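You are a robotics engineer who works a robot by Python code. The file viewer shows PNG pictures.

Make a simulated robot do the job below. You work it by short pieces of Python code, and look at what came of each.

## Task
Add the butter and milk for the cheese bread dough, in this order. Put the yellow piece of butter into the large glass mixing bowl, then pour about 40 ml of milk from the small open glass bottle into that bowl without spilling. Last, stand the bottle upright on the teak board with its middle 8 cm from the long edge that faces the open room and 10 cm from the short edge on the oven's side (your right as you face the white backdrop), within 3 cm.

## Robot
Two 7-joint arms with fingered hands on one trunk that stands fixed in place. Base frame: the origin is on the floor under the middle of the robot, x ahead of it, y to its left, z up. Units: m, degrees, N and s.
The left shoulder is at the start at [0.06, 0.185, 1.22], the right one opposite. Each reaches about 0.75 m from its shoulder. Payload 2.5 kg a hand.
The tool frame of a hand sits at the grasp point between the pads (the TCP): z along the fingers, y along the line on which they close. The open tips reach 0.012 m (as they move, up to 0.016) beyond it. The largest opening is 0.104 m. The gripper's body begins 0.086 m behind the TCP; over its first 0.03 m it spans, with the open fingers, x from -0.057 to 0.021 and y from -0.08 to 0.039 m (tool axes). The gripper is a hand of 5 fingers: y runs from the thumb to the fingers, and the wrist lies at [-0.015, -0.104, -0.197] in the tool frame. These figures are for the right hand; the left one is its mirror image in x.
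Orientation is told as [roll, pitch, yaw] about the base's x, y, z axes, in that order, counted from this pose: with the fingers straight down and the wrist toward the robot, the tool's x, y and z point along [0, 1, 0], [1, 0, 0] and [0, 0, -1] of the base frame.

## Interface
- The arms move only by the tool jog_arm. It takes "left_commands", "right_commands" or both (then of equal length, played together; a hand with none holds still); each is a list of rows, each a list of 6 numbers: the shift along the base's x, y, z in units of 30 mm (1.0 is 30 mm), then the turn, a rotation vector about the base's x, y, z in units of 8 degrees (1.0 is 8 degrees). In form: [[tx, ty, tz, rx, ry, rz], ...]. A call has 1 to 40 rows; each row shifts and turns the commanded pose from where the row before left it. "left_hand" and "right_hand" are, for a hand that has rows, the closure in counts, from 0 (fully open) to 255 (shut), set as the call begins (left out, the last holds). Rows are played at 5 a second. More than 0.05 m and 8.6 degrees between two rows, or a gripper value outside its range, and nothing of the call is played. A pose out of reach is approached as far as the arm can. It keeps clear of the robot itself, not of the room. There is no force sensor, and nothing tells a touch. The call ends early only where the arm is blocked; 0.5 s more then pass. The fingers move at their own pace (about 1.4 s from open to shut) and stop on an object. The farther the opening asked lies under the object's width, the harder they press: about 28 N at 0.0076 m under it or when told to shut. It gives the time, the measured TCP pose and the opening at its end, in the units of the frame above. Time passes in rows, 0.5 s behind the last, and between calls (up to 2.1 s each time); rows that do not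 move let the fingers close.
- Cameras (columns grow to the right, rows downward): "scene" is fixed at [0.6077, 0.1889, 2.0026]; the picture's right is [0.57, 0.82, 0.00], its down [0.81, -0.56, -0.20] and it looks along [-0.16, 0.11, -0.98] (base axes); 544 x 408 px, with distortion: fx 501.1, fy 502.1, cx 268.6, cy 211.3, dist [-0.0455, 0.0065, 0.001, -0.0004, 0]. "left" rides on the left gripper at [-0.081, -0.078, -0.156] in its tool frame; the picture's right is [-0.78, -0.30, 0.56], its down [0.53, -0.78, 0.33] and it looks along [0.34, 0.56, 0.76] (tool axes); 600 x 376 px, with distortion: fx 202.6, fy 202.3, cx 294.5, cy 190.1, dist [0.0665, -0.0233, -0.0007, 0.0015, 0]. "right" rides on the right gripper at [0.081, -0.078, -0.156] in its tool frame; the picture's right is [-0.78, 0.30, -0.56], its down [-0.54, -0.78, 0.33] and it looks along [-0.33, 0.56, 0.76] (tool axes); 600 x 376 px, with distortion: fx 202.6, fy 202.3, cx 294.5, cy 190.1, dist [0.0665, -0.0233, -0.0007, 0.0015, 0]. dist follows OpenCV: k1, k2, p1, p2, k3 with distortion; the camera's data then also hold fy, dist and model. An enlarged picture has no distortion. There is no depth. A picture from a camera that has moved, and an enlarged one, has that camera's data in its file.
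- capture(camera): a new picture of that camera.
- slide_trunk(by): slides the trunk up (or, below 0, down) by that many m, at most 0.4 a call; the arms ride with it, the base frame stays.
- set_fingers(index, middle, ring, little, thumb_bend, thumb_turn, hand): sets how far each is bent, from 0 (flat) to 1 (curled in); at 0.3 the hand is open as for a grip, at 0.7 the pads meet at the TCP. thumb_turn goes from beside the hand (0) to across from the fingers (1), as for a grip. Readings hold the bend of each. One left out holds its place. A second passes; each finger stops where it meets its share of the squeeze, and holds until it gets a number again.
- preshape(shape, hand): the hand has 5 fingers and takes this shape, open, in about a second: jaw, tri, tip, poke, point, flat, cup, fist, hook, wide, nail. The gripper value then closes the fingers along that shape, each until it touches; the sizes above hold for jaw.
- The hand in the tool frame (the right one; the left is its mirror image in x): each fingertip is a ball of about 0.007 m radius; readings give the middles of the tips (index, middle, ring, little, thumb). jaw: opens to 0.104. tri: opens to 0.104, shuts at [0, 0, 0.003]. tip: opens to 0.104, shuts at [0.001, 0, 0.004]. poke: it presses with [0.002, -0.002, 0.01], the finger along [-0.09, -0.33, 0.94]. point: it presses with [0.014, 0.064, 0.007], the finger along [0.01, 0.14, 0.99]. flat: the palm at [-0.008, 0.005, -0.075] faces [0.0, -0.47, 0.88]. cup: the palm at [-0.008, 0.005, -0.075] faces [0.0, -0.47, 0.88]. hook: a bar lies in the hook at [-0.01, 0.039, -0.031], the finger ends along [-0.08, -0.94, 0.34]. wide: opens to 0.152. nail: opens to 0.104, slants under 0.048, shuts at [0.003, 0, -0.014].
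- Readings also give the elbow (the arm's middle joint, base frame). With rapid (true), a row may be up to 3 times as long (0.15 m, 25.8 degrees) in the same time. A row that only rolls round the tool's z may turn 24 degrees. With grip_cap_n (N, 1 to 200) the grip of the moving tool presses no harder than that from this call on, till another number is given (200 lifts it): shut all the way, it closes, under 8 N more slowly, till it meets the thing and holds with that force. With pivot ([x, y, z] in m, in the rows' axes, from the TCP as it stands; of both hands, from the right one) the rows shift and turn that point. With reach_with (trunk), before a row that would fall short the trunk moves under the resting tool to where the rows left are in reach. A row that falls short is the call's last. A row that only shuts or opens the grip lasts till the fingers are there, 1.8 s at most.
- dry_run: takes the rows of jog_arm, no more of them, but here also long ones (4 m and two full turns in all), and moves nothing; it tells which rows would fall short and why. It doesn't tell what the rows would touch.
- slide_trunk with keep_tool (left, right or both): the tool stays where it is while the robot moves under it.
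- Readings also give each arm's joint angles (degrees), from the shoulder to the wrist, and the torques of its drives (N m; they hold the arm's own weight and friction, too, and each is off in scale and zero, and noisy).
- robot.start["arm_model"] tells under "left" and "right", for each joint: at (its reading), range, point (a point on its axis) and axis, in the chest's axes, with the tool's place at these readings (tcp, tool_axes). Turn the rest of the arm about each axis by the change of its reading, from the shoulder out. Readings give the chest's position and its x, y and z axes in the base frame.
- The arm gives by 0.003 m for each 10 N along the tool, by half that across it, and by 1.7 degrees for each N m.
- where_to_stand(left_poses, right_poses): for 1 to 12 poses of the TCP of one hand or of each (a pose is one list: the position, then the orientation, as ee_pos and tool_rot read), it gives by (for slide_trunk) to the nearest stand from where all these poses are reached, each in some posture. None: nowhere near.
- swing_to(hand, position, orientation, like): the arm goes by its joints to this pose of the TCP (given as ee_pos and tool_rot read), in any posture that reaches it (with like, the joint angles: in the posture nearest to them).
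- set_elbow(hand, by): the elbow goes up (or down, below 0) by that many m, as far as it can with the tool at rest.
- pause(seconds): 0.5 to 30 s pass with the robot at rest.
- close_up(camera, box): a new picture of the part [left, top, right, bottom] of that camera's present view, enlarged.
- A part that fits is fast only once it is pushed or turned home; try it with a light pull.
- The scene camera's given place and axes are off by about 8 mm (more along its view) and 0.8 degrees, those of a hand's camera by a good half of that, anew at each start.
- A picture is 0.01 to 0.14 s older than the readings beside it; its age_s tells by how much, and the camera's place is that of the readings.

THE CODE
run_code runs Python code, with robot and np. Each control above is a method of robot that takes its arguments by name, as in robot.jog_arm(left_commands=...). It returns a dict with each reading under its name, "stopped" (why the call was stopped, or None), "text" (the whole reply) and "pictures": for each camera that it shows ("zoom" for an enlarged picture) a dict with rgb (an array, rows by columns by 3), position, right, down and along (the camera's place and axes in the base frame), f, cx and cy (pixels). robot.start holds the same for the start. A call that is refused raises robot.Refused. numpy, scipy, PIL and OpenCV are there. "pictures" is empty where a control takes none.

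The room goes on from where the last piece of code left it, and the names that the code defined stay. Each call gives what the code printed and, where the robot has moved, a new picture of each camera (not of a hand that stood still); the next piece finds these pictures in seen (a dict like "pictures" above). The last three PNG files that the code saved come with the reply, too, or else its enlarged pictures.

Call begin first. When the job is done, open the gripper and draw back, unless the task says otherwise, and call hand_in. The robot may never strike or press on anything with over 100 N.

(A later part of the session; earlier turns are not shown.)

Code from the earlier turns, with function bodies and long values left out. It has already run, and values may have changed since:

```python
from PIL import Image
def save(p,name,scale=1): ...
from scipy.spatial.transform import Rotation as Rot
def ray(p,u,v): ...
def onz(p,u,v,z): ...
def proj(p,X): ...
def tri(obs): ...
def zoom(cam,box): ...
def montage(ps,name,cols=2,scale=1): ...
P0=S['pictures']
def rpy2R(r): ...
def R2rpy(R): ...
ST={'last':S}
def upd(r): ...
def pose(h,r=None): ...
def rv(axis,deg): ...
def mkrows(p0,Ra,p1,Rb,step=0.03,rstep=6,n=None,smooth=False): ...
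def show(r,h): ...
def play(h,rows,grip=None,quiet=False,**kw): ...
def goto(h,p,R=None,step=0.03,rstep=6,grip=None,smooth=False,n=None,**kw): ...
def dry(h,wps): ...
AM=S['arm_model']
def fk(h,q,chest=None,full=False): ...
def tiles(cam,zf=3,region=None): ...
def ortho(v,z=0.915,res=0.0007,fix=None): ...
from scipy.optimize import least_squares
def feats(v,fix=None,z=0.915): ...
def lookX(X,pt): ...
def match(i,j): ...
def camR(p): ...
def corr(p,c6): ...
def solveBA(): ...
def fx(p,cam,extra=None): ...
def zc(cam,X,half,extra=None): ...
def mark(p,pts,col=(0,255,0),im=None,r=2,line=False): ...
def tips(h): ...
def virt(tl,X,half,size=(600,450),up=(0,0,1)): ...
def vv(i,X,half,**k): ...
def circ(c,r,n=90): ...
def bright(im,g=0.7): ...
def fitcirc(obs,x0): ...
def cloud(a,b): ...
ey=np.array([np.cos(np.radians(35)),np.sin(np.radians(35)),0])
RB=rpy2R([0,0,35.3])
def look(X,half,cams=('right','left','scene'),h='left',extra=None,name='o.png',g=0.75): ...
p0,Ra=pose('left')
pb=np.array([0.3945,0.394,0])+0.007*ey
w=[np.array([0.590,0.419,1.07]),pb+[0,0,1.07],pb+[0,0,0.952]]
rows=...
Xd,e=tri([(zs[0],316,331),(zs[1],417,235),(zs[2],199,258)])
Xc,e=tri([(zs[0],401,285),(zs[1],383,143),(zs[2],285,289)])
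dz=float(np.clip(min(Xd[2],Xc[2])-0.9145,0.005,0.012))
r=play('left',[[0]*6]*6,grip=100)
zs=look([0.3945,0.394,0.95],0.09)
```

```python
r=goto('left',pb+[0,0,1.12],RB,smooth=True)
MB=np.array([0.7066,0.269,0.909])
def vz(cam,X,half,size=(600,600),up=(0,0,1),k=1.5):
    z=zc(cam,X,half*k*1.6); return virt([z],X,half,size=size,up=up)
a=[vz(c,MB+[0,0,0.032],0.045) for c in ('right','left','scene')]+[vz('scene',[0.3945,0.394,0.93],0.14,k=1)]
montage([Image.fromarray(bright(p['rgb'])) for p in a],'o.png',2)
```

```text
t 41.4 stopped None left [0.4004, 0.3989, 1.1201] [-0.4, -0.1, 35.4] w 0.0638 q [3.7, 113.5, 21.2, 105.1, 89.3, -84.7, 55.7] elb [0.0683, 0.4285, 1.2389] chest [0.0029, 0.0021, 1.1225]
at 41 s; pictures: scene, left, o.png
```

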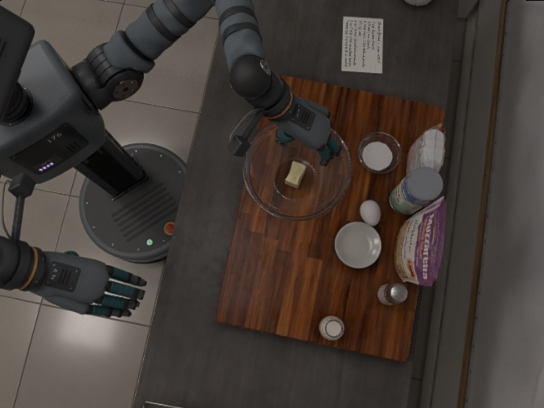

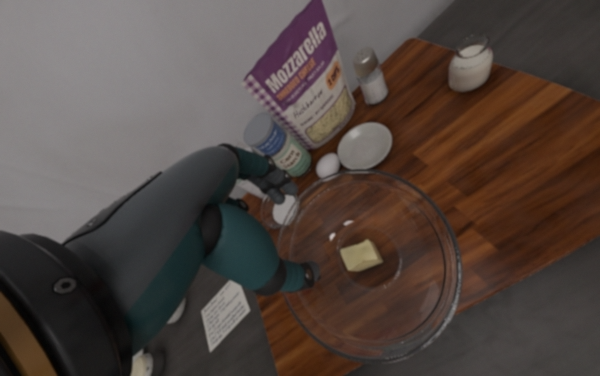

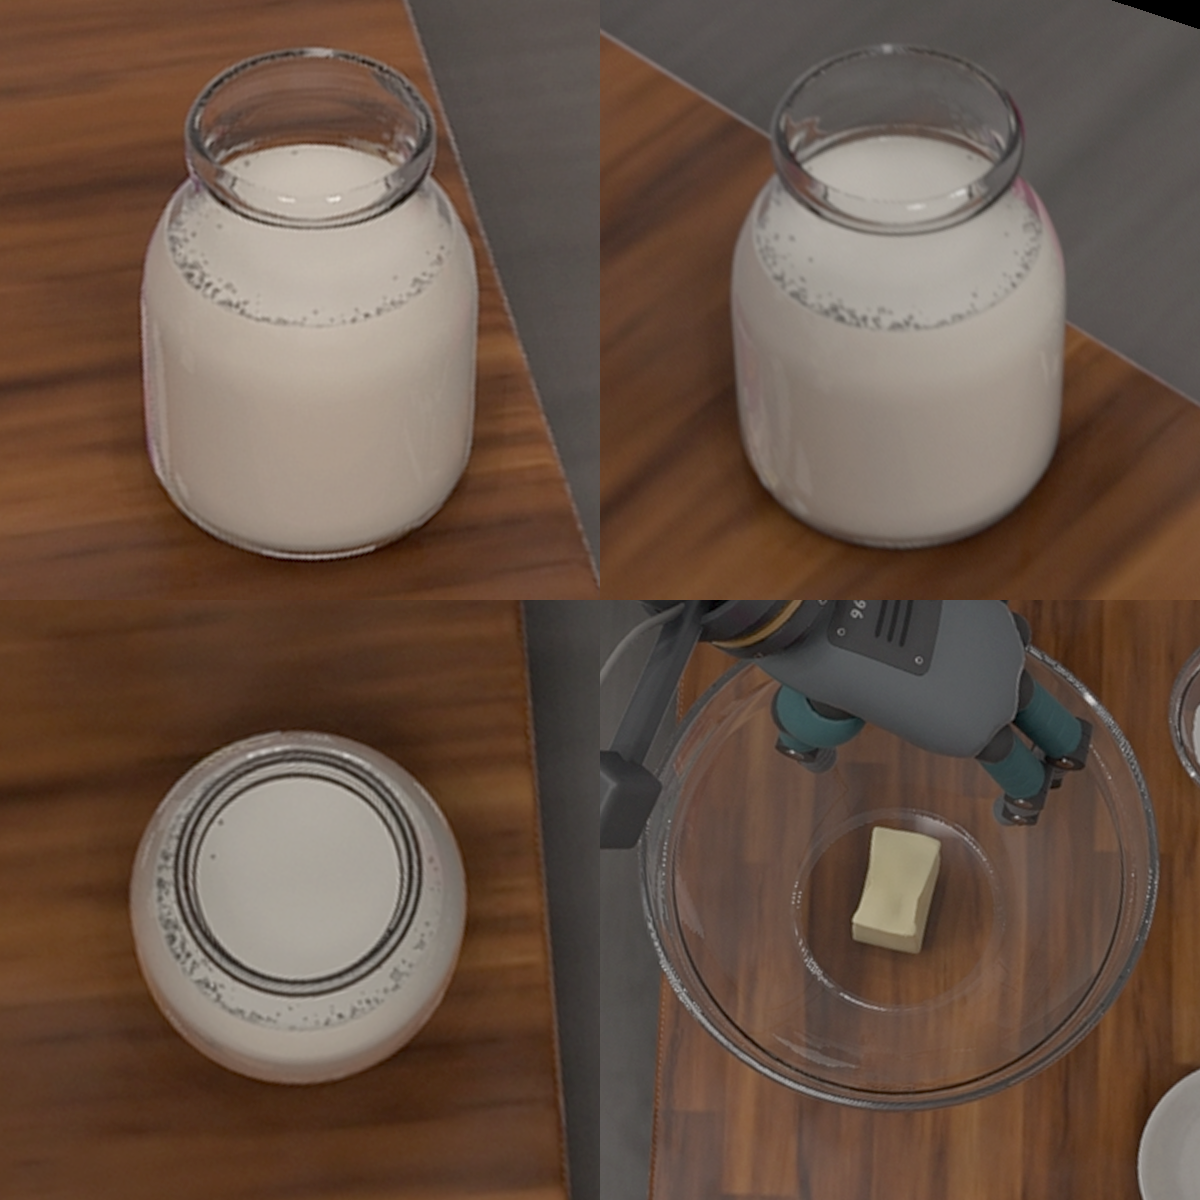

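```python
BOT0=a
def ik(h,P,R,q0,chest=None,w=0.002):
    lim=np.array(AM[h]['range']);q0=np.clip(np.array(q0,float),lim[:,0]+2.1,lim[:,1]-2.1)
    def res(q):
        p,r=fk(h,q,chest); return np.r_[(p-P)*100,Rot.from_matrix(r@R.T).as_rotvec()*30,(q-q0)*w]
    s=least_squares(res,q0,bounds=(lim[:,0]+2,lim[:,1]-2),max_nfev=60)
    return s.x,np.linalg.norm(s.fun[:3])/100,np.degrees(np.linalg.norm(s.fun[3:6])/30)
def side(h,az,a):
    """closing line level, fingers point to azimuth az, pitched a down, index side up"""
    f=np.array([np.cos(np.radians(az)),np.sin(np.radians(az)),0]);Z=np.array([0,0,1.]);a=np.radians(a)
    z=f*np.cos(a)-Z*np.sin(a); y=np.cross(Z,f)*(1 if h=='left' else -1)
    return np.array([np.cross(y,z),y,z]).T
CAMT={'right':(np.array([0.081,-0.078,-0.156]),np.array([[-0.7748,0.2974,-0.558],[-0.5365,-0.776,0.3315],[-0.3344,0.5563,0.7608]])),
      'left':(np.array([-0.081,-0.078,-0.156]),np.array([[-0.7758,-0.2969,0.5567],[0.5355,-0.7765,0.3321],[0.3336,0.5558,0.7614]]))}
def simcam(h,P,R):
    t,A=CAMT[h];p=dict(P0[h]);p['position']=np.array(P)+R@t;p['right'],p['down'],p['along']=A@R.T;return p
for P,R in [([0.62,0.08,0.985],side('right',75,-10)),([0.58,0.10,0.99],side('right',70,-15)),([0.52,0.08,0.985],side('right',70,-15)),([0.50,0.06,0.99],side('right',90,-15))]:
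    c=simcam('right',P,R);print(c['position'],proj(c,[MB+[0,0,0.03],[0.395,0.394,1.0]]).ravel())
    for q0 in ([20,30,0,90,0,0,0],[0,20,0,90,90,30,-90],[0,20,0,90,-90,30,90],ST['last']['right_joint angles']):
        q,e,er=ik('right',np.array(P),R,q0);print('  ',q.round(),round(e,4),round(er,1),fk('right',q,full=True)[2][[3,5]].round(2).ravel())
```

```text
[ 0.5013 -0.0618  1.0377] [275.2387 251.3596 119.1821 501.5484]
   [ 46.  12. -53.  66.  51.   7.  86.] 0.0 0.0 [ 0.26 -0.23  0.95  0.47 -0.08  0.94]
   [ 41.   7. -40.  66. 145.  -6. -19.] 0.0 0.0 [ 0.25 -0.21  0.93  0.47 -0.08  0.94]
   [ 41.   7. -40.  66. -38.   6. 164.] 0.0 0.0 [ 0.25 -0.21  0.93  0.47 -0.08  0.94]
   [  58.   18.  -76.   66.  -90.  -20. -113.] 0.0 0.0 [ 0.29 -0.25  0.99  0.47 -0.08  0.94]
[ 0.448  -0.0346  1.0279] [291.5528 242.4575 143.0012 506.8022]
   [ 28.  -1. -32.  78.  56.   0.  57.] 0.0 0.0 [ 0.2  -0.17  0.89  0.42 -0.04  0.92]
   [ 27.  -1. -32.  78. 146.  -0. -34.] 0.0 0.0 [ 0.2  -0.17  0.89  0.42 -0.04  0.92]
   [ 27.  -1. -32.  78. -34.   0. 146.] 0.0 0.0 [ 0.2  -0.17  0.89  0.42 -0.04  0.92]
   [  42.   13.  -60.   78.  -77.  -21. -144.] 0.0 0.0 [ 0.25 -0.23  0.93  0.42 -0.04  0.92]
[ 0.388  -0.0546  1.0229] [290.5789 225.4945 164.5094 438.7738]
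   [ 11.  -3. -24.  96.  56.  -9.  47.] 0.0 0.0 [ 0.13 -0.16  0.86  0.36 -0.06  0.92]
   [ 16.   6. -34.  96. 150.   6. -38.] 0.0 0.0 [ 0.15 -0.2   0.87  0.36 -0.06  0.92]
   [ 16.   6. -34.  96. -28.  -5. 141.] 0.0 0.0 [ 0.15 -0.2   0.87  0.36 -0.06  0.92]
   [  36.   23.  -64.   96.  -67.  -29. -155.] 0.0 0.0 [ 0.22 -0.27  0.92  0.36 -0.06  0.92]
[ 0.422  -0.1116  1.0279] [309.2783 186.8744 215.0618 326.6192]
   [ 15.  -6.  -6.  92.  85. -45.  22.] 0.0 0.0 [ 0.15 -0.16  0.87  0.4  -0.13  0.92]
   [ 28.  24. -43.  92. 146. -13.  -9.] 0.0 0.0 [ 0.19 -0.28  0.91  0.4  -0.13  0.92]
   [ 28.  24. -43.  92. -33.  13. 170.] 0.0 0.0 [ 0.19 -0.28  0.91  0.4  -0.13  0.92]
   [ 60.  36. -91.  92. -99. -30. -97.] 0.0 0.0 [ 0.26 -0.33  1.01  0.4  -0.13  0.92]
at 41 s; pictures: none, as the robot has not moved
```

```python
rng=np.random.default_rng(0);lim=np.array(AM['right']['range']);nrm=np.array([0.727,0.687,0])
def free(uv): 
    u,v=uv; return (25<u<575 and 20<v<355) and (u<245 or v<125)
best=[]
for k in range(14000):
    q=rng.uniform(lim[:,0]+12,lim[:,1]-12); q[0]=rng.uniform(0,120);q[1]=rng.uniform(10,80);q[2]=rng.uniform(-110,0);q[3]=rng.uniform(60,130);q[4]=rng.uniform(-150,30);q[5]=rng.uniform(-60,95)
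    P,R,pts=fk('right',q,full=True)
    if P[1]>0.08 or P[2]<1.0 or P[0]<0.35 or pts[5,2]<1.02 or pts[3,2]<0.95: continue
    c=simcam('right',P,R);o=c['position']
    if not(1.04<o[2]<1.17) or o[0]<0.28: continue
    T=np.array([[0.395,0.394,0.92],[0.395,0.394,1.05],[0.47,0.27,o[2]],[0.545,0.21,0.93],MB])
    if ((T-o)@c['along']/np.linalg.norm(T-o,axis=1)).min()<0.5: continue
    uv=proj(c,T);n=sum(free(x) for x in uv[:3])
    if n==3: best.append((sum(free(x) for x in uv),np.linalg.norm(o-T[1]),q,P,R,o,uv))
best.sort(key=lambda b:(-b[0],b[1]));print(len(best))
for b_ in best[:8]: print(b_[0],round(b_[1],2),b_[2].round(),b_[3].round(3),R2rpy(b_[4]).round(),b_[5].round(3),b_[6].round().ravel())
```

```text
67
5 0.47 [ 52.  35. -43. 113. -90.  30. 137.] [0.458 0.064 1.086] [-37. -49.  99.] [ 0.318 -0.068  1.076] [126. 154. 191. 119. 239. 165. 192. 263. 229. 284.]
5 0.47 [ 89.  50. -84. 117.  18.  -3.  45.] [0.466 0.048 1.121] [-46. -48. 100.] [ 0.316 -0.069  1.098] [ 80. 128. 160.  99. 221. 150. 148. 253. 191. 275.]
5 0.48 [ 96.  50. -90. 121.  27.  -5.   7.] [0.459 0.047 1.121] [-72. -22. 116.] [ 0.33  -0.084  1.065] [158.  58. 235.  78. 237. 139. 137. 186. 150. 233.]
5 0.51 [ 107.   52. -105.  107. -137.   -6. -152.] [ 0.524 -0.008  1.116] [-42. -43.  90.] [ 0.36  -0.109  1.107] [ 53.  51. 136.  22. 207.  80. 130. 185. 181. 218.]
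5 0.54 [ 95.  31. -71.  71. -41.  48.  55.] [0.573 0.032 1.179] [-74.  -4. 128.] [ 0.485 -0.135  1.14 ] [212.  29. 270.  59. 295. 109. 146.  95. 141. 175.]
5 0.55 [  81.   62.  -84.  113. -146.  -32. -157.] [ 0.436 -0.014  1.133] [-66. -56. 127.] [ 0.317 -0.148  1.062] [ 59. 184. 142. 157. 177. 201. 115. 297. 154. 334.]
5 0.56 [ 87.  36. -77.  79. -48.  78. -44.] [0.461 0.015 1.04 ] [ -78.   72. -164.] [ 0.572 -0.13   1.101] [226. 223. 216. 277. 190. 302. 179. 180.  45. 145.]
5 0.57 [ 103.   38. -107.   78.   13.   38.  -15.] [0.582 0.008 1.113] [-92.  11. 129.] [ 0.523 -0.161  1.042] [290.  39. 327.  87. 307. 103. 228.  78. 173. 137.]
at 41 s; pictures: none, as the robot has not moved
```

```python
PRv=np.array([0.48,0.01,1.11]);RRv=rpy2R([-44,-47,99])
c=simcam('right',PRv,RRv);print(c['position'],proj(c,[[0.395,0.394,0.92],[0.395,0.394,1.05],[0.47,0.27,1.09],[0.545,0.21,0.93],MB]).round().ravel())
print(dry('right',[(PRv,RRv)]))
q1,e,er=ik('right',PRv,RRv,[89,50,-84,117,18,-3,45]);print(q1,e,er)
q0=np.array(ST['last']['right_joint angles'])
for t in np.linspace(0,1,9):
    P,R,pts=fk('right',q0+(q1-q0)*t,full=True);print(P.round(2),simcam('right',P,R)['position'].round(2),pts[3].round(2))
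```

```text
[ 0.3301 -0.109   1.0911] [ 92. 113. 165.  86. 217. 135. 155. 227. 195. 255.]
every row is in reach
right fingertips at the last pose, as now bent (base frame): [[0.471, 0.053, 1.149], [0.485, 0.048, 1.157], [0.496, 0.039, 1.167], [0.496, 0.02, 1.182], [0.487, -0.028, 1.066]]
[ 93.5439  55.1394 -91.0877 112.9763  17.0461   7.6269  47.4557] 2.303387747921953e-06 0.0006778885744129474
[ 0.41 -0.01  1.22] [0.3  0.   1.38] [ 0.25 -0.28  1.28]
[0.39 0.03 1.21] [0.34 0.   1.39] [ 0.26 -0.3   1.26]
[0.37 0.06 1.22] [ 0.4  -0.02  1.39] [ 0.26 -0.32  1.24]
[0.38 0.08 1.23] [ 0.45 -0.05  1.35] [ 0.27 -0.33  1.22]
[0.4  0.08 1.24] [ 0.49 -0.09  1.28] [ 0.26 -0.35  1.2 ]
[0.43 0.07 1.24] [ 0.49 -0.11  1.19] [ 0.26 -0.36  1.18]
[0.46 0.05 1.21] [ 0.44 -0.12  1.12] [ 0.25 -0.37  1.17]
[0.48 0.03 1.16] [ 0.38 -0.12  1.08] [ 0.24 -0.38  1.15]
[0.48 0.01 1.11] [ 0.33 -0.11  1.09] [ 0.23 -0.4   1.13]
at 41 s; pictures: scene
```

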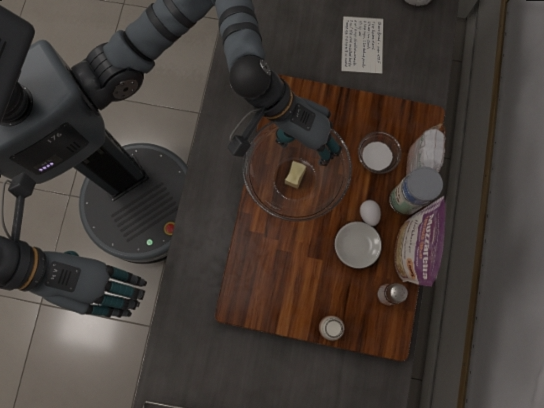

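```python
r=goto('right',PRv,RRv,smooth=True)
BOT1=vz('right',MB+[0,0,0.032],0.045,size=(900,900),k=1.1)
Image.fromarray(bright(BOT1['rgb'])).save('o.png')
```

```text
t 45.7 stopped None right [0.4815, 0.0103, 1.1106] [-44.0, -46.6, 98.6] w 0.1038 q [108.1, 54.3, -108.7, 113.8, -118.8, -12.7, -172.0] elb [0.2249, -0.3938, 1.1722] chest [0.0031, 0.0014, 1.1234]
at 46 s; pictures: scene, right, o.png
```

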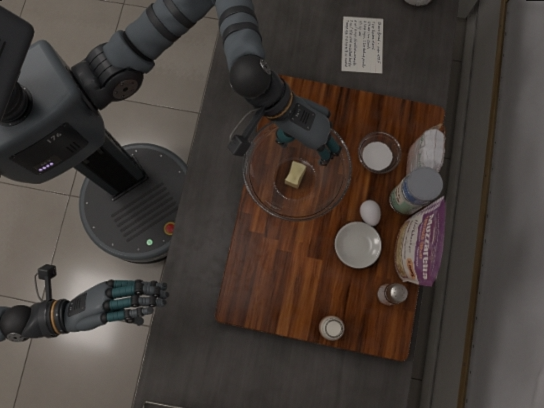

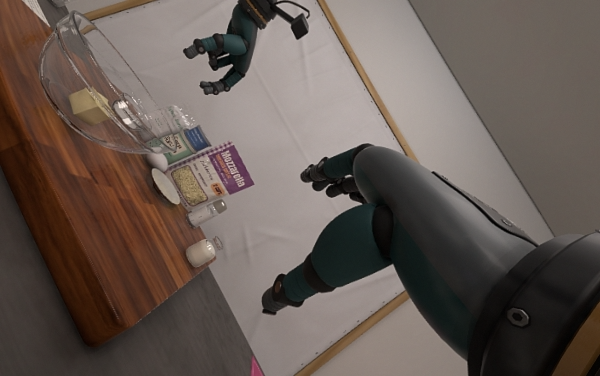

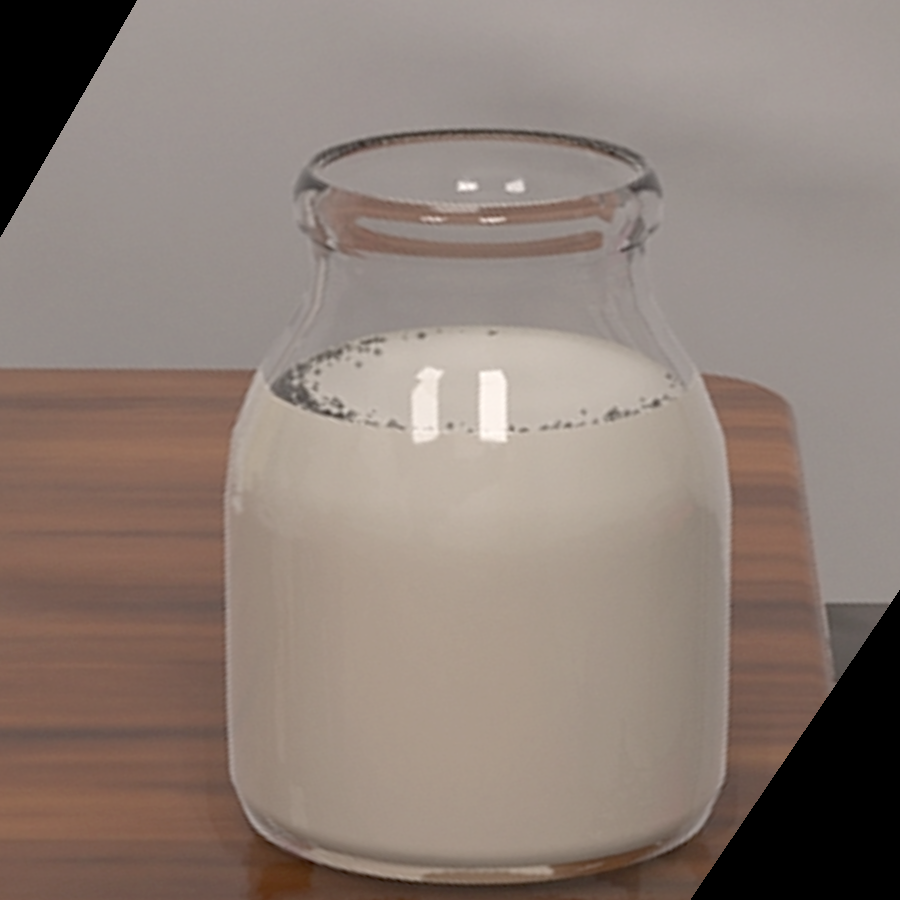

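```python
def shifted(p,X,uv):
    """turn the camera slightly so that X lands on uv"""
    q=dict(p);c=proj(p,X)[0];q['cx']=p['cx']+uv[0]-c[0];q['cy']=p['cy']+uv[1]-c[1];return q
H=0.0668
p=shifted(BOT1,MB+[0,0,H],(478,168))
def hz(p,u,v):
    o,r=ray(p,u,v); t=((MB-o)[:2]@r[:2])/(r[:2]@r[:2]); X=o+t*r; return np.linalg.norm((X-MB)[:2])*1000,(X[2]-MB[2])*1000
for uv in [(293,200),(664,200),(316,262),(641,262),(306,295),(652,295),(285,335),(672,335),(255,378),(702,378),(233,430),(724,430),(225,500),(731,500),(229,765),(727,765),(240,805),(716,805),(268,379),(686,379)]:
    print(uv,np.round(hz(p,*uv),1))
def overlay(p,base,rings,g=0.7):
    im=bright(p['rgb'],g)
    for r,z,col in rings: im=mark(p,circ(np.array(base)+[0,0,z/1000],r/1000),col,im,line=True)
    return Image.fromarray(im)
rings=[(17,66.8,(0,255,0)),(20.9,45.3,(255,0,0)),(21.5,0,(0,255,0)),(25.1,6,(0,120,255))]
ims=[overlay(p,MB,rings).resize((600,600),Image.LANCZOS)]
for q,uv in zip(BOT0[:3],[(311,124),(299,128),(301,270)]):
    ims.append(overlay(shifted(q,MB+[0,0,H],uv),MB,rings))
print(tri([(BOT0[0],311,124),(BOT0[1],299,128),(BOT0[2],301,270)]))
montage(ims,'o.png',2)
```

```text
(293, 200) [18.2 63.7]
(664, 200) [18.3 63.7]
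(316, 262) [16.  57.4]
(641, 262) [16.1 57.4]
(306, 295) [17.  54.1]
(652, 295) [17.2 54.1]
(285, 335) [19.1 50.1]
(672, 335) [19.2 50.1]
(255, 378) [22.1 45.7]
(702, 378) [22.2 45.7]
(233, 430) [24.4 40.4]
(724, 430) [24.5 40.5]
(225, 500) [25.3 33.2]
(731, 500) [25.3 33.2]
(229, 765) [25.2  5.4]
(727, 765) [25.2  5.4]
(240, 805) [24.1  1.1]
(716, 805) [24.1  1.1]
(268, 379) [20.8 45.6]
(686, 379) [20.6 45.6]
(array([0.7075, 0.2686, 0.9748]), [0.0009, 0.0004, 0.0007])
at 46 s; pictures: o.png
```

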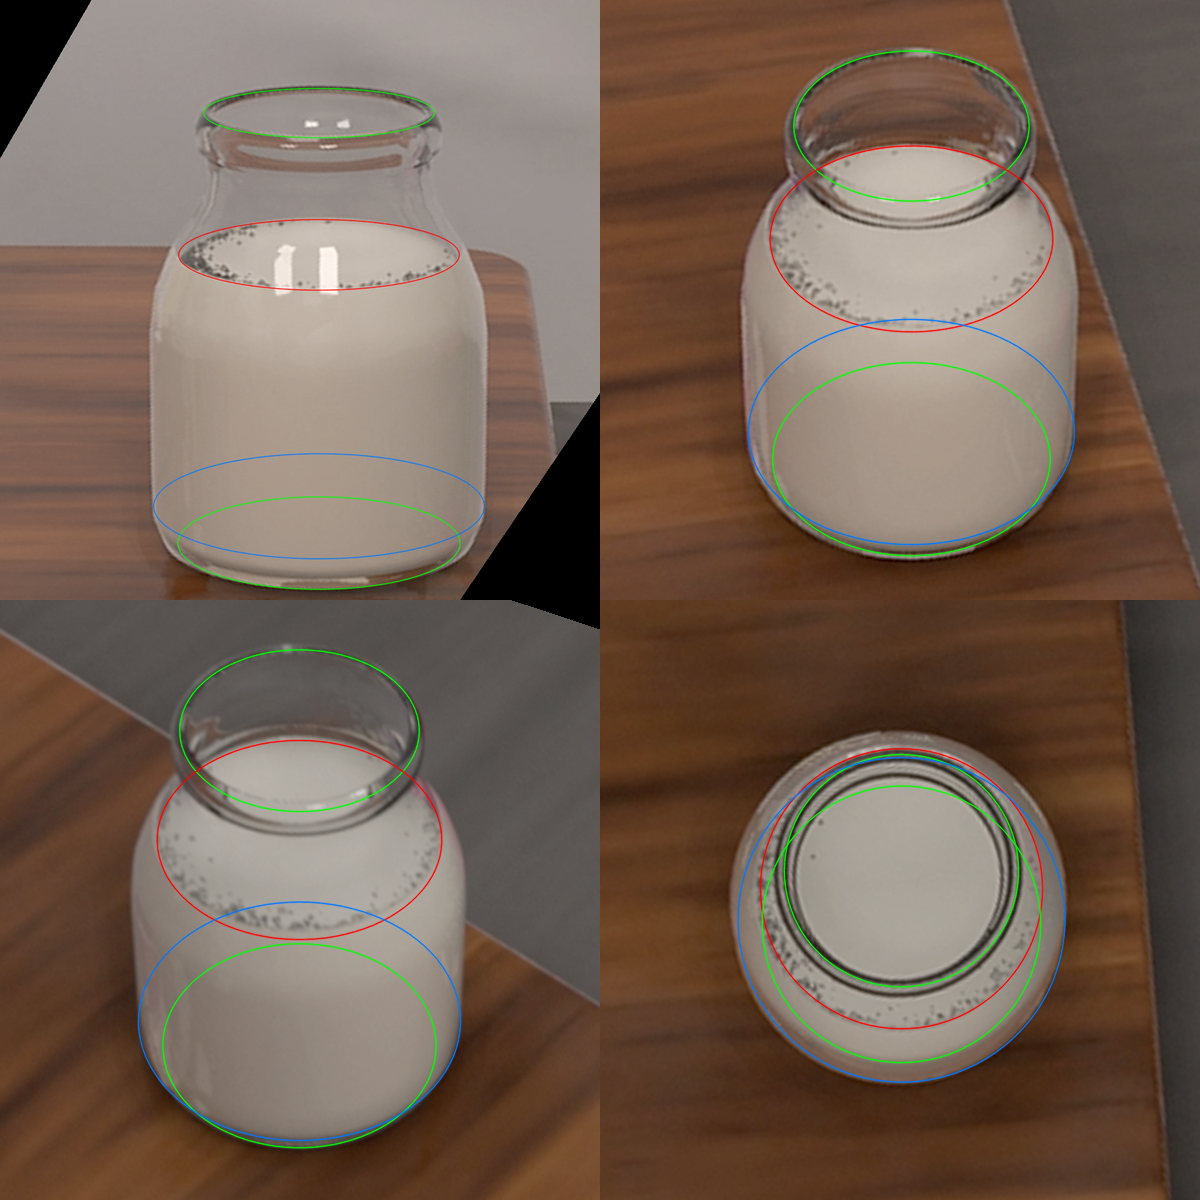

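```python
PZ=np.array([2.5,4,6.5,34,37,40.4,43,45.7,50.1,54.1,57.4,62,65,66.8]);PR=np.array([20.5,22.6,23.5,23.5,23.3,22.6,21.7,20.4,17.4,15.4,14.5,14.6,15.2,16.5])
zz=np.arange(2.55,66.8,0.1);rr=np.interp(zz,PZ,PR)
def Vup(l): return (np.pi*rr**2*0.1*(zz<l)).sum()/1000
def Vtilt(th,head=0):
    th=np.radians(th);m=zz>50
    lev=(zz[m]*np.cos(th)-rr[m]*np.sin(th)).max()+head
    d=np.clip((zz*np.cos(th)-lev)/np.sin(th)/rr,-1,1)
    return (rr**2*(np.arccos(d)-d*np.sqrt(1-d*d))*0.1).sum()/1000
V0=Vup(45.8);print('V0',V0,'full',Vup(66.8));print([(l,round(V0-Vup(l),1)) for l in (30,26,24,23,22,21,20)])
for th in (35,40,45,50,55,60,65,68,70,72,74,76,78,80,85,90): print(th,round(V0-Vtilt(th),1),round(V0-Vtilt(th,1.5),1),round(V0-Vtilt(th,3),1))
MB=np.array([0.7072,0.2688,0.9087])
RG=side('left',-30,50);print(R2rpy(RG))
PG=MB+[0,0,0.024]-RG[:,2]*0.003
wp=[([0.52,0.36,1.13],side('left',-35,60)),(PG-RG[:,2]*0.16+[0,0,0.02],RG),(PG-RG[:,2]*0.08,RG),(PG,RG),(PG+[-0.02,0,0.07],RG),([0.50,0.27,1.08],RG),([0.40,0.43,1.07],side('left',-45,50)),([0.40,0.44,1.03],side('left',-45,90)),([0.40,0.445,1.0],side('left',-45,130)),([0.40,0.43,1.07],side('left',-45,50)),([0.545,0.21,1.06],RG),([0.545,0.21,0.933],RG)]
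print(dry('left',wp))
q=ST['last']['left_joint angles']
for P,R in wp:
    q,e,er=ik('left',np.array(P),R,q);print(q.round(),round(e,4),round(er,1),fk('left',q,full=True)[2][[3,5]].round(2).ravel())
```

```text
V0 72.75958973150222 full 89.85270323779132
[(30, np.float64(25.6)), (26, np.float64(32.6)), (24, np.float64(36.0)), (23, np.float64(37.8)), (22, np.float64(39.5)), (21, np.float64(41.2)), (20, np.float64(43.0))]
35 -7.8 -9.5 -11.1
40 -4.7 -6.8 -8.8
45 -0.8 -3.2 -5.5
50 4.2 1.4 -1.3
55 10.4 7.1 4.0
60 18.1 14.3 10.6
65 26.8 22.9 18.9
68 31.9 28.1 24.1
70 35.3 31.5 27.6
72 38.6 34.9 31.0
74 41.9 38.2 34.3
76 45.1 41.4 37.7
78 48.1 44.6 40.9
80 50.9 47.5 43.9
85 57.4 54.2 50.8
90 62.9 60.0 56.9
[-40.   0.  60.]
left hand would fall short: row 4, 5 (row 4: joint 1, 2 at its end (1 is at the shoulder); short by 0.039 m and 0.0 degrees; another posture of the arm reaches the last pose; with reach_with the robot looks for a place from which the rows are in reach)
left fingertips at the last pose, as now bent (base frame): [[0.572, 0.24, 0.935], [0.561, 0.245, 0.924], [0.494, 0.231, 0.959], [0.482, 0.237, 0.957], [0.527, 0.175, 0.93]]
[-18. 122.  29.  95.  88. -61.  92.] 0.0 0.0 [0.12 0.41 1.26 0.37 0.34 1.29]
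[-41. 134.  34.  86.  77. -44. 119.] 0.0 0.0 [0.2  0.37 1.26 0.44 0.3  1.22]
[-58. 143.  36.  76.  68. -36. 132.] 0.0 0.0 [0.26 0.34 1.23 0.49 0.27 1.14]
[-64. 145.  34.  75.  59. -32. 143.] 0.0442 2.2 [0.27 0.33 1.21 0.49 0.27 1.09]
[-64. 145.  46.  70.  69. -41. 126.] 0.0045 0.3 [0.27 0.33 1.21 0.51 0.25 1.15]
[-34. 114.  48. 122.  62. -71. 131.] 0.0 0.0 [0.14 0.42 1.22 0.33 0.25 1.22]
[-31.  70.  69. 111.  78. -77.  60.] 0.0 0.0 [0.03 0.44 1.05 0.23 0.45 1.21]
[-39.  93.  60. 110.  65. -93.  61.] 0.0 0.0 [0.09 0.45 1.14 0.32 0.38 1.23]
[ -54.  119.   50.  101.   59. -106.   62.] 0.0 0.0 [0.19 0.41 1.2  0.41 0.29 1.16]
[-32.  70.  69. 111.  79. -76.  60.] 0.0 0.0 [0.03 0.44 1.06 0.23 0.45 1.21]
[-61. 126.  72. 113.  56. -78. 137.] 0.0 0.0 [0.22 0.39 1.2  0.37 0.19 1.2 ]
[-64. 133.  46. 115.  37. -65. 163.] 0.0 0.0 [0.24 0.37 1.2  0.37 0.19 1.07]
at 46 s; pictures: scene
```

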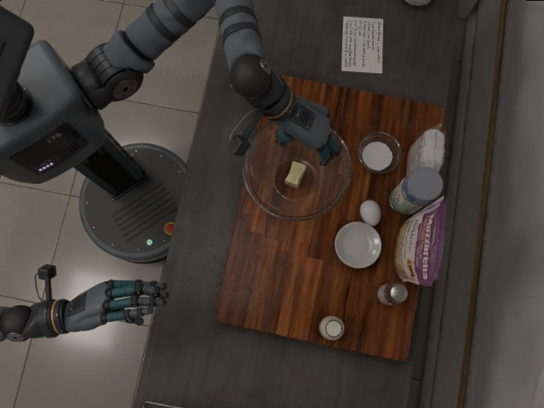

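```python
liml=np.array(AM['left']['range']);print(liml)
rng=np.random.default_rng(1)
for cz in (1.12,1.17):
    ch=[0.004,0.002,cz];sol=[]
    for k in range(40):
        q,e,er=ik('left',PG,RG,rng.uniform(liml[:,0]*.8,liml[:,1]*.8),ch,w=0.0005)
        if e<0.001 and er<0.5: sol.append((fk('left',q,ch,True)[2][3],q))
    sol.sort(key=lambda s:s[0][2]);print(cz)
    for el,q in sol:
        if el[2]>1.03: print(el.round(2),q.round(),np.minimum(q-liml[:,0],liml[:,1]-q).min().round())
```

```text
[[ -66.  170.]
 [ -23.  147.]
 [-147.  147.]
 [   2.  144.]
 [-164.  164.]
 [-115.  115.]
 [-172.  172.]]
1.12
[0.31 0.13 1.03] [ 69. -16.  55.  58. -43. -51.  38.] 7.0
[0.29 0.31 1.05] [ 69.  32. -56.  58.  28. -59. 100.] 55.0
[0.31 0.12 1.05] [ 72. -18.  63.  58. -48. -48.  34.] 5.0
[0.29 0.32 1.05] [ 71.  33. -59.  58.  30. -58. 102.] 56.0
[0.29 0.32 1.05] [  71.   33.  -60.   58. -150.   58.  -78.] 14.0
[0.29 0.32 1.06] [ 73.  34. -65.  58.  33. -57. 104.] 56.0
[0.32 0.11 1.06] [ 76. -19.  72.  58. -53. -45.  30.] 4.0
[0.29 0.32 1.07] [  76.   35.  -71.   58. -145.   55.  -73.] 19.0
[0.29 0.32 1.07] [  76.   35.  -72.   58. -144.   55.  -73.] 20.0
[0.29 0.32 1.07] [ 77.  35. -74.  58.  37. -55. 108.] 56.0
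[0.29 0.33 1.09] [ 83.  36. -86.  58.  43. -52. 113.] 56.0
[0.29 0.33 1.1 ] [  85.   36.  -90.   58. -135.   50.  -66.] 29.0
[0.29 0.33 1.11] [  89.   36.  -98.   58. -132.   48.  -63.] 32.0
[0.32 0.11 1.12] [  90.  -20.  102.   58.  111.   32. -161.] 3.0
[0.3  0.32 1.15] [  99.   33. -122.   58. -120.   40.  -54.] 25.0
[0.32 0.13 1.16] [100. -16. 124.  58. -83. -22.  13.] 7.0
[0.32 0.14 1.17] [105. -12. 136.  58. -92. -16.  13.] 11.0
[0.3  0.29 1.18] [ 108.   25. -145.   58. -108.   30.  -47.] 2.0
1.17
[0.28 0.26 1.03] [ 54.  18. -21.  55.   5. -57.  84.] 41.0
[0.3  0.15 1.04] [ 59. -10.  41.  55. -34. -49.  46.] 13.0
[0.28 0.28 1.05] [ 57.  24. -35.  55.  13. -56.  92.] 47.0
[0.28 0.28 1.05] [ 57.  24. -35.  55.  13. -56.  92.] 47.0
[0.28 0.29 1.05] [ 59.  26. -40.  55.  16. -55.  95.] 49.0
[0.28 0.29 1.05] [ 59.  26. -41.  55.  16. -55.  95.] 49.0
[0.3  0.14 1.06] [ 62. -13.  50.  55. -39. -46.  41.] 10.0
[0.3  0.14 1.06] [ 62. -13.  51.  55. -39. -46.  41.] 10.0
[0.31 0.13 1.06] [ 64. -15.  56.  55. -42. -44.  39.] 8.0
[0.28 0.3  1.07] [ 62.  29. -50.  55.  21. -54. 100.] 52.0
[0.29 0.31 1.09] [  69.   32.  -67.   54. -151.   50.  -72.] 13.0
[0.29 0.31 1.09] [  70.   33.  -69.   54. -150.   50.  -71.] 14.0
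[0.31 0.12 1.09] [ 72. -18.  76.  55. -51. -38.  29.] 5.0
[0.29 0.32 1.1 ] [ 70.  33. -71.  55.  31. -50. 110.] 53.0
[0.29 0.32 1.1 ] [  73.   33.  -76.   54. -146.   48.  -68.] 18.0
[0.29 0.32 1.11] [ 74.  34. -79.  55.  35. -48. 113.] 53.0
[0.29 0.32 1.13] [ 81.  34. -96.  55.  42. -44. 121.] 51.0
[0.3  0.32 1.14] [  85.   33. -103.   55.   46.  -42.  124.] 44.0
[0.3  0.32 1.15] [  87.   33. -108.   55. -132.   40.  -54.] 32.0
[0.33 0.13 1.16] [ 90. -16. 116.  55. -71. -22.  11.] 7.0
[0.33 0.13 1.18] [ 94. -14. 125.  55. -75. -18.   8.] 9.0
[0.31 0.3  1.18] [  95.   29. -128.   55. -123.   34.  -46.] 19.0
[0.31 0.29 1.19] [  98.   27. -136.   55. -120.   31.  -42.] 11.0
at 46 s; pictures: none, as the robot has not moved
```

```python
def ikm(h,P,R,q0,chest,ez=None):
    lim=np.array(AM[h]['range']);mid=lim.mean(1);hw=(lim[:,1]-lim[:,0])/2
    def res(q):
        p,r,pts=fk(h,q,chest,True)
        return np.r_[(p-P)*100,Rot.from_matrix(r@R.T).as_rotvec()*30,(q-q0)*0.0008,((q-mid)/hw)**4*0.15,max(0,1.10-pts[3,2])*3]
    s=least_squares(res,np.clip(q0,lim[:,0]+1,lim[:,1]-1),bounds=(lim[:,0],lim[:,1]),max_nfev=80)
    return s.x,np.linalg.norm(s.fun[:3])/100
PS=np.array([0.54,0.33,1.16])
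seq=[(PG,RG),(PG+[-0.02,0,0.07],RG),([0.58,0.28,1.08],RG),([0.50,0.30,1.08],RG),([0.41,0.43,1.07],side('left',-30,50)),([0.40,0.44,1.03],side('left',-30,90)),([0.40,0.44,1.0],side('left',-30,128)),([0.41,0.43,1.07],side('left',-30,50)),([0.545,0.21,1.06],RG),([0.545,0.21,0.933],RG)]
for cz in (1.12,1.17):
    ch=[0.004,0.002,cz];q=np.array([80,34,-85,58,40,-50,115.]);print(cz)
    for P,R in seq:
        q,e=ikm('left',np.array(P),R,q,ch);print(q.round(),round(e,4),fk('left',q,ch,True)[2][[3,5]].round(2).ravel())
qs,e=ikm('left',PS,RG,np.array([85,50,-85,90,50,-50,110.]),ST['last']['chest position']);print(qs,e)
qa,e,er=ik('left',np.array([0.45,0.37,1.2]),side('left',-45,75),ST['last']['left_joint angles']);print(qa,e)
for t in np.linspace(0,1,9):
    P,R,pts=fk('left',qa+(qs-qa)*t,full=True);print(P.round(2),pts[3].round(2),pts[5].round(2))
```

```text
1.12
[ 84.  36. -89.  58.  44. -51. 114.] 0.0 [0.29 0.33 1.1  0.53 0.25 1.08]
[ 87.  41. -78.  68.  44. -63. 108.] 0.0 [0.28 0.35 1.11 0.51 0.25 1.15]
[ 97.  59. -78. 100.  52. -80. 113.] 0.0 [0.21 0.41 1.14 0.41 0.26 1.22]
[101.  75. -78. 119.  57. -83. 116.] 0.0 [0.15 0.44 1.14 0.33 0.28 1.22]
[ 97. 107. -74. 119.  71. -67.  89.] 0.0 [0.   0.45 1.12 0.24 0.41 1.21]
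[ 112.   83.  -90.  108.   61. -104.   76.] 0.0 [0.11 0.45 1.14 0.33 0.36 1.23]
[ 123.   55. -128.   90.   67. -111.   70.] 0.0 [0.21 0.4  1.2  0.44 0.29 1.16]
[114. 106. -87. 119.  69. -71.  87.] 0.0 [0.01 0.45 1.1  0.24 0.41 1.21]
[103.  55. -89. 113.  51. -86. 131.] 0.0 [0.23 0.39 1.16 0.37 0.19 1.2 ]
[ 82.  56. -91. 115.  31. -79. 141.] 0.0 [0.23 0.4  1.1  0.37 0.19 1.07]
1.17
[ 71.  33. -73.  55.  32. -49. 111.] 0.0 [0.29 0.32 1.1  0.53 0.25 1.08]
[ 73.  39. -65.  68.  33. -62. 106.] 0.0 [0.28 0.34 1.11 0.51 0.25 1.15]
[ 80.  60. -65. 103.  43. -79. 114.] 0.0 [0.21 0.41 1.15 0.41 0.26 1.22]
[ 79.  77. -66. 123.  48. -79. 119.] 0.0 [0.14 0.44 1.16 0.33 0.28 1.22]
[ 81. 111. -74. 122.  65. -52.  96.] 0.0 [-0.01  0.44  1.19  0.24  0.41  1.21]
[ 92.  85. -80. 112.  58. -97.  81.] 0.0 [0.1  0.45 1.18 0.33 0.36 1.23]
[ 112.   57. -123.   91.   62. -109.   75.] 0.0 [0.22 0.4  1.22 0.44 0.29 1.16]
[109. 110. -94. 122.  63. -61.  91.] 0.0 [-0.01  0.45  1.15  0.24  0.41  1.21]
[ 92.  56. -85. 116.  42. -85. 134.] 0.0 [0.23 0.4  1.18 0.37 0.19 1.2 ]
[ 64.  54. -79. 112.  20. -77. 139.] 0.0 [0.22 0.39 1.1  0.37 0.19 1.07]
[113.5142  66.2077 -81.4714  97.5597  63.9115 -83.7745 101.1967] 2.216644843519825e-06
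[ -7.2195 126.5623  31.3753  87.0808 101.6306 -79.5946  64.3924] 4.82440742699448e-06
[0.45 0.37 1.2 ] [0.1  0.39 1.29] [0.33 0.34 1.39]
[0.42 0.44 1.19] [0.06 0.42 1.26] [0.29 0.4  1.37]
[0.4  0.48 1.16] [0.04 0.43 1.22] [0.27 0.45 1.34]
[0.4  0.5  1.13] [0.04 0.45 1.18] [0.26 0.47 1.3 ]
[0.42 0.49 1.1 ] [0.05 0.45 1.15] [0.28 0.47 1.27]
[0.45 0.46 1.08] [0.08 0.45 1.13] [0.31 0.45 1.26]
[0.49 0.41 1.09] [0.12 0.45 1.13] [0.34 0.42 1.26]
[0.52 0.37 1.12] [0.15 0.44 1.14] [0.36 0.36 1.27]
[0.54 0.33 1.16] [0.18 0.42 1.18] [0.37 0.31 1.3 ]
at 46 s; pictures: none, as the robot has not moved
```

```python
r=goto('left',[0.43,0.36,1.25],side('left',-45,75),smooth=True)
PS=np.array([0.52,0.32,1.22]);RS=side('left',-35,55)
qs,e=ikm('left',PS,RS,qs,ST['last']['chest position']);print(qs,e)
qa=np.array(ST['last']['left_joint angles'])
path=[fk('left',qa+(qs-qa)*t,full=True) for t in np.linspace(0,1,11)]
print(np.array([p[0] for p in path]).round(2))
if min(p[0][2] for p in path)>1.12:
    try:
        r=upd(robot.swing_to(hand='left',position=PS.tolist(),orientation=R2rpy(RS).tolist(),like=qs.tolist()));show(r,'left')
    except robot.Refused as ex_: print('refused',ex_)
```

```text
t 47.6 stopped None left [0.4292, 0.362, 1.2506] [-14.8, 0.0, 45.1] w 0.0638 q [-4.1, 131.8, 34.0, 80.4, 106.9, -86.4, 60.5] elb [0.0926, 0.3798, 1.3091] chest [0.0032, 0.0011, 1.1234]
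[128.1913  59.9421 -87.2726  87.7351  73.699  -90.5621  89.5624] 2.746259025931006e-06
[[0.43 0.36 1.25]
 [0.39 0.43 1.25]
 [0.37 0.48 1.22]
 [0.36 0.51 1.19]
 [0.37 0.51 1.15]
 [0.4  0.49 1.12]
 [0.43 0.46 1.11]
 [0.46 0.43 1.12]
 [0.49 0.38 1.14]
 [0.51 0.35 1.18]
 [0.52 0.32 1.22]]
at 48 s; pictures: scene, left
```

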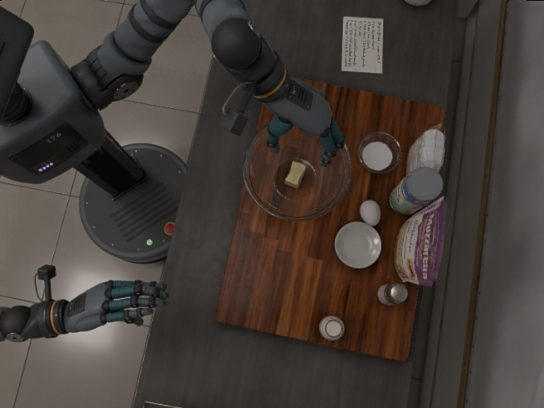

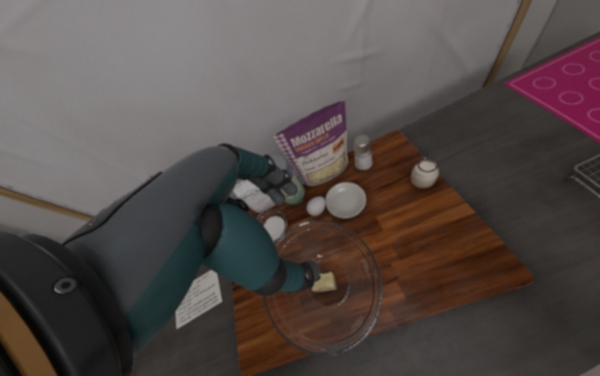

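```python
try:
    r=upd(robot.swing_to(hand='left',position=PS.tolist(),orientation=R2rpy(RS).tolist(),like=qs.tolist()));show(r,'left')
except robot.Refused as ex_: print('refused',ex_)
```

```text
refused it found no way there; nothing moved
at 48 s; pictures: scene
```

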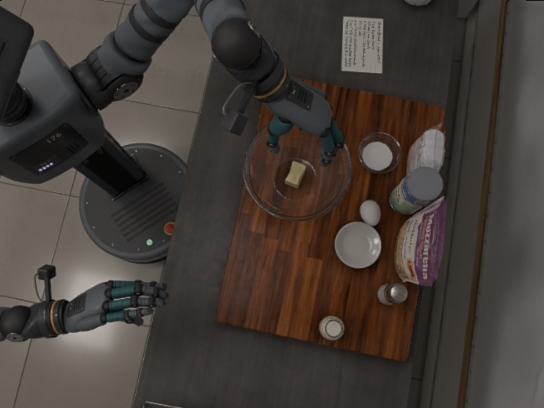

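```python
qa=np.array(ST['last']['left_joint angles']);cands=[]
for P in ([0.50,0.35,1.15],[0.52,0.36,1.13],[0.46,0.38,1.15],[0.48,0.33,1.16],[0.46,0.40,1.18]):
  for R in (side('left',-35,55),side('left',-45,70)):
    for q0 in ([70,70,-50,100,60,-80,90],[90,70,-60,100,70,-80,80],[60,65,-40,100,60,-90,90],[110,70,-75,100,80,-80,80]):
        q,e,er=ik('left',np.array(P),R,q0)
        if e>0.001: continue
        path=np.array([fk('left',qa+(q-qa)*t)[0] for t in np.linspace(0,1,15)])
        d=np.array(P)-path[0];d/=np.linalg.norm(d);dev=np.linalg.norm(np.cross(path-path[0],d),axis=1).max()
        cands.append((P[2]-path[:,2].min(),dev,P,R,q,fk('left',q,full=True)[2][3]))
cands.sort(key=lambda c:c[0])
for c in cands[:14]: print(round(c[0],3),round(c[1],3),c[2],R2rpy(c[3]).round(),c[4].round(),c[5].round(2))
```

```text
0.016 0.131 [0.46, 0.38, 1.15] [-35.   0.  55.] [ 74.  76. -28. 106.  65. -97.  82.] [0.14 0.44 1.12]
0.018 0.139 [0.46, 0.38, 1.15] [-35.   0.  55.] [ 83.  79. -40. 106.  68. -93.  84.] [0.13 0.45 1.13]
0.022 0.15 [0.46, 0.38, 1.15] [-35.   0.  55.] [ 96.  81. -55. 106.  70. -90.  85.] [0.12 0.45 1.14]
0.029 0.164 [0.46, 0.38, 1.15] [-35.   0.  55.] [112.  82. -74. 106.  72. -88.  86.] [0.11 0.45 1.15]
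0.03 0.137 [0.46, 0.4, 1.18] [-35.   0.  55.] [  82.   72.  -29.   98.   63. -102.   75.] [0.15 0.44 1.13]
0.03 0.174 [0.52, 0.36, 1.13] [-35.   0.  55.] [ 76.  65. -35.  98.  56. -94.  83.] [0.19 0.42 1.11]
0.031 0.177 [0.52, 0.36, 1.13] [-35.   0.  55.] [ 83.  68. -46.  98.  59. -90.  85.] [0.17 0.43 1.12]
0.031 0.141 [0.46, 0.4, 1.18] [-35.   0.  55.] [ 89.  75. -39.  98.  67. -98.  77.] [0.14 0.44 1.14]
0.033 0.182 [0.52, 0.36, 1.13] [-35.   0.  55.] [ 94.  71. -59.  98.  63. -86.  87.] [0.16 0.43 1.14]
0.034 0.159 [0.46, 0.38, 1.15] [-20.   0.  45.] [  86.   67.  -36.   95.   62. -108.   62.] [0.18 0.43 1.13]
0.036 0.161 [0.46, 0.38, 1.15] [-20.   0.  45.] [  92.   69.  -45.   95.   65. -105.   64.] [0.17 0.43 1.14]
0.036 0.169 [0.5, 0.35, 1.15] [-35.   0.  55.] [  80.   65.  -34.  102.   57. -100.   84.] [0.18 0.42 1.12]
0.036 0.149 [0.46, 0.4, 1.18] [-35.   0.  55.] [100.  78. -54.  98.  70. -95.  78.] [0.13 0.44 1.15]
0.037 0.172 [0.5, 0.35, 1.15] [-35.   0.  55.] [ 87.  69. -44. 102.  61. -96.  86.] [0.17 0.43 1.13]
at 48 s; pictures: none, as the robot has not moved
```

```python
c=cands[2]
try:
    r=upd(robot.swing_to(hand='left',position=c[2],orientation=R2rpy(c[3]).tolist(),like=c[4].tolist()));show(r,'left')
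except robot.Refused as ex_: print('refused',ex_)
PH=-60
wp=[([0.58,0.33,1.10],RG),(PG-RG[:,2]*0.09,RG),(PG,RG),(PG+[-0.02,0,0.07],RG),([0.50,0.29,1.09],RG),([0.41,0.43,1.07],side('left',PH,50)),([0.40,0.44,1.03],side('left',PH,90)),([0.40,0.445,1.0],side('left',PH,130)),([0.41,0.43,1.07],side('left',PH,50)),([0.545,0.21,1.06],RG),([0.545,0.21,0.933],RG)]
print(dry('left',wp))
```

```text
t 51.4 stopped None left [0.46, 0.3794, 1.1494] [-34.7, 0.2, 54.8] w 0.0638 q [80.0, 80.4, -38.7, 108.0, 68.3, -92.2, 84.9] elb [0.1196, 0.4498, 1.1372] chest [0.0029, 0.0023, 1.1323]
every row is in reach
left fingertips at the last pose, as now bent (base frame): [[0.572, 0.24, 0.936], [0.561, 0.245, 0.925], [0.494, 0.232, 0.959], [0.482, 0.238, 0.957], [0.527, 0.176, 0.931]]
at 51 s; pictures: scene, left
```

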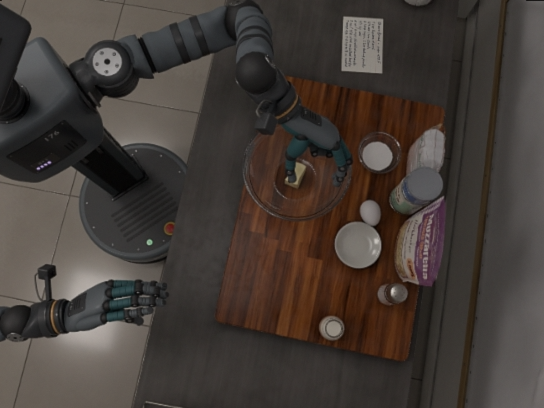

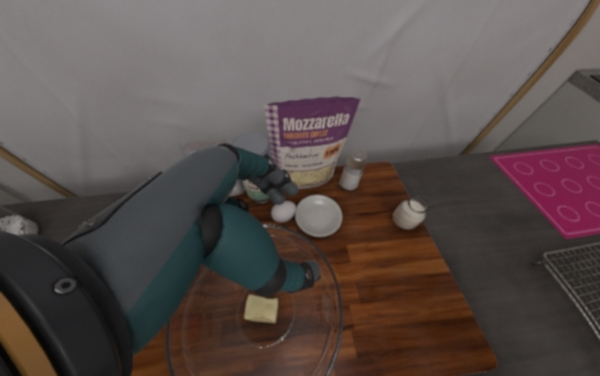

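```python
r=goto('left',[0.41,0.43,1.09],side('left',PH,50),smooth=True,grip=128)
v1=vz('right',[0.40,0.43,1.07],0.17,k=1)
r=goto('left',[0.40,0.44,1.06],side('left',PH,90),rstep=4)
r=goto('left',[0.40,0.445,1.04],side('left',PH,128),rstep=4)
v2=vz('right',[0.40,0.43,1.07],0.17,k=1)
montage([Image.fromarray(bright(p['rgb'])) for p in (v1,v2)],'o.png',2)
```

```text
t 53.2 stopped None left [0.4111, 0.4302, 1.0914] [-40.4, 0.0, 30.3] w 0.0519 q [73.5, 105.3, -55.1, 96.4, 112.5, -57.9, 35.6] elb [0.0088, 0.4506, 1.1531] chest [0.003, 0.0022, 1.1246]
t 55.8 stopped None left [0.3996, 0.4395, 1.0584] [0.0, -0.1, 30.1] w 0.0519 q [67.5, 89.3, -37.9, 106.6, 71.5, -91.8, 42.0] elb [0.0822, 0.4555, 1.1337] chest [0.004, 0.0004, 1.1253]
t 58.2 stopped None left [0.4005, 0.4464, 1.0411] [38.0, 0.2, 29.9] w 0.0519 q [81.5, 72.0, -63.2, 111.3, 39.6, -115.5, 34.2] elb [0.1615, 0.4346, 1.1243] chest [0.0035, 0.0012, 1.1307]
at 58 s; pictures: scene, left, o.png
```

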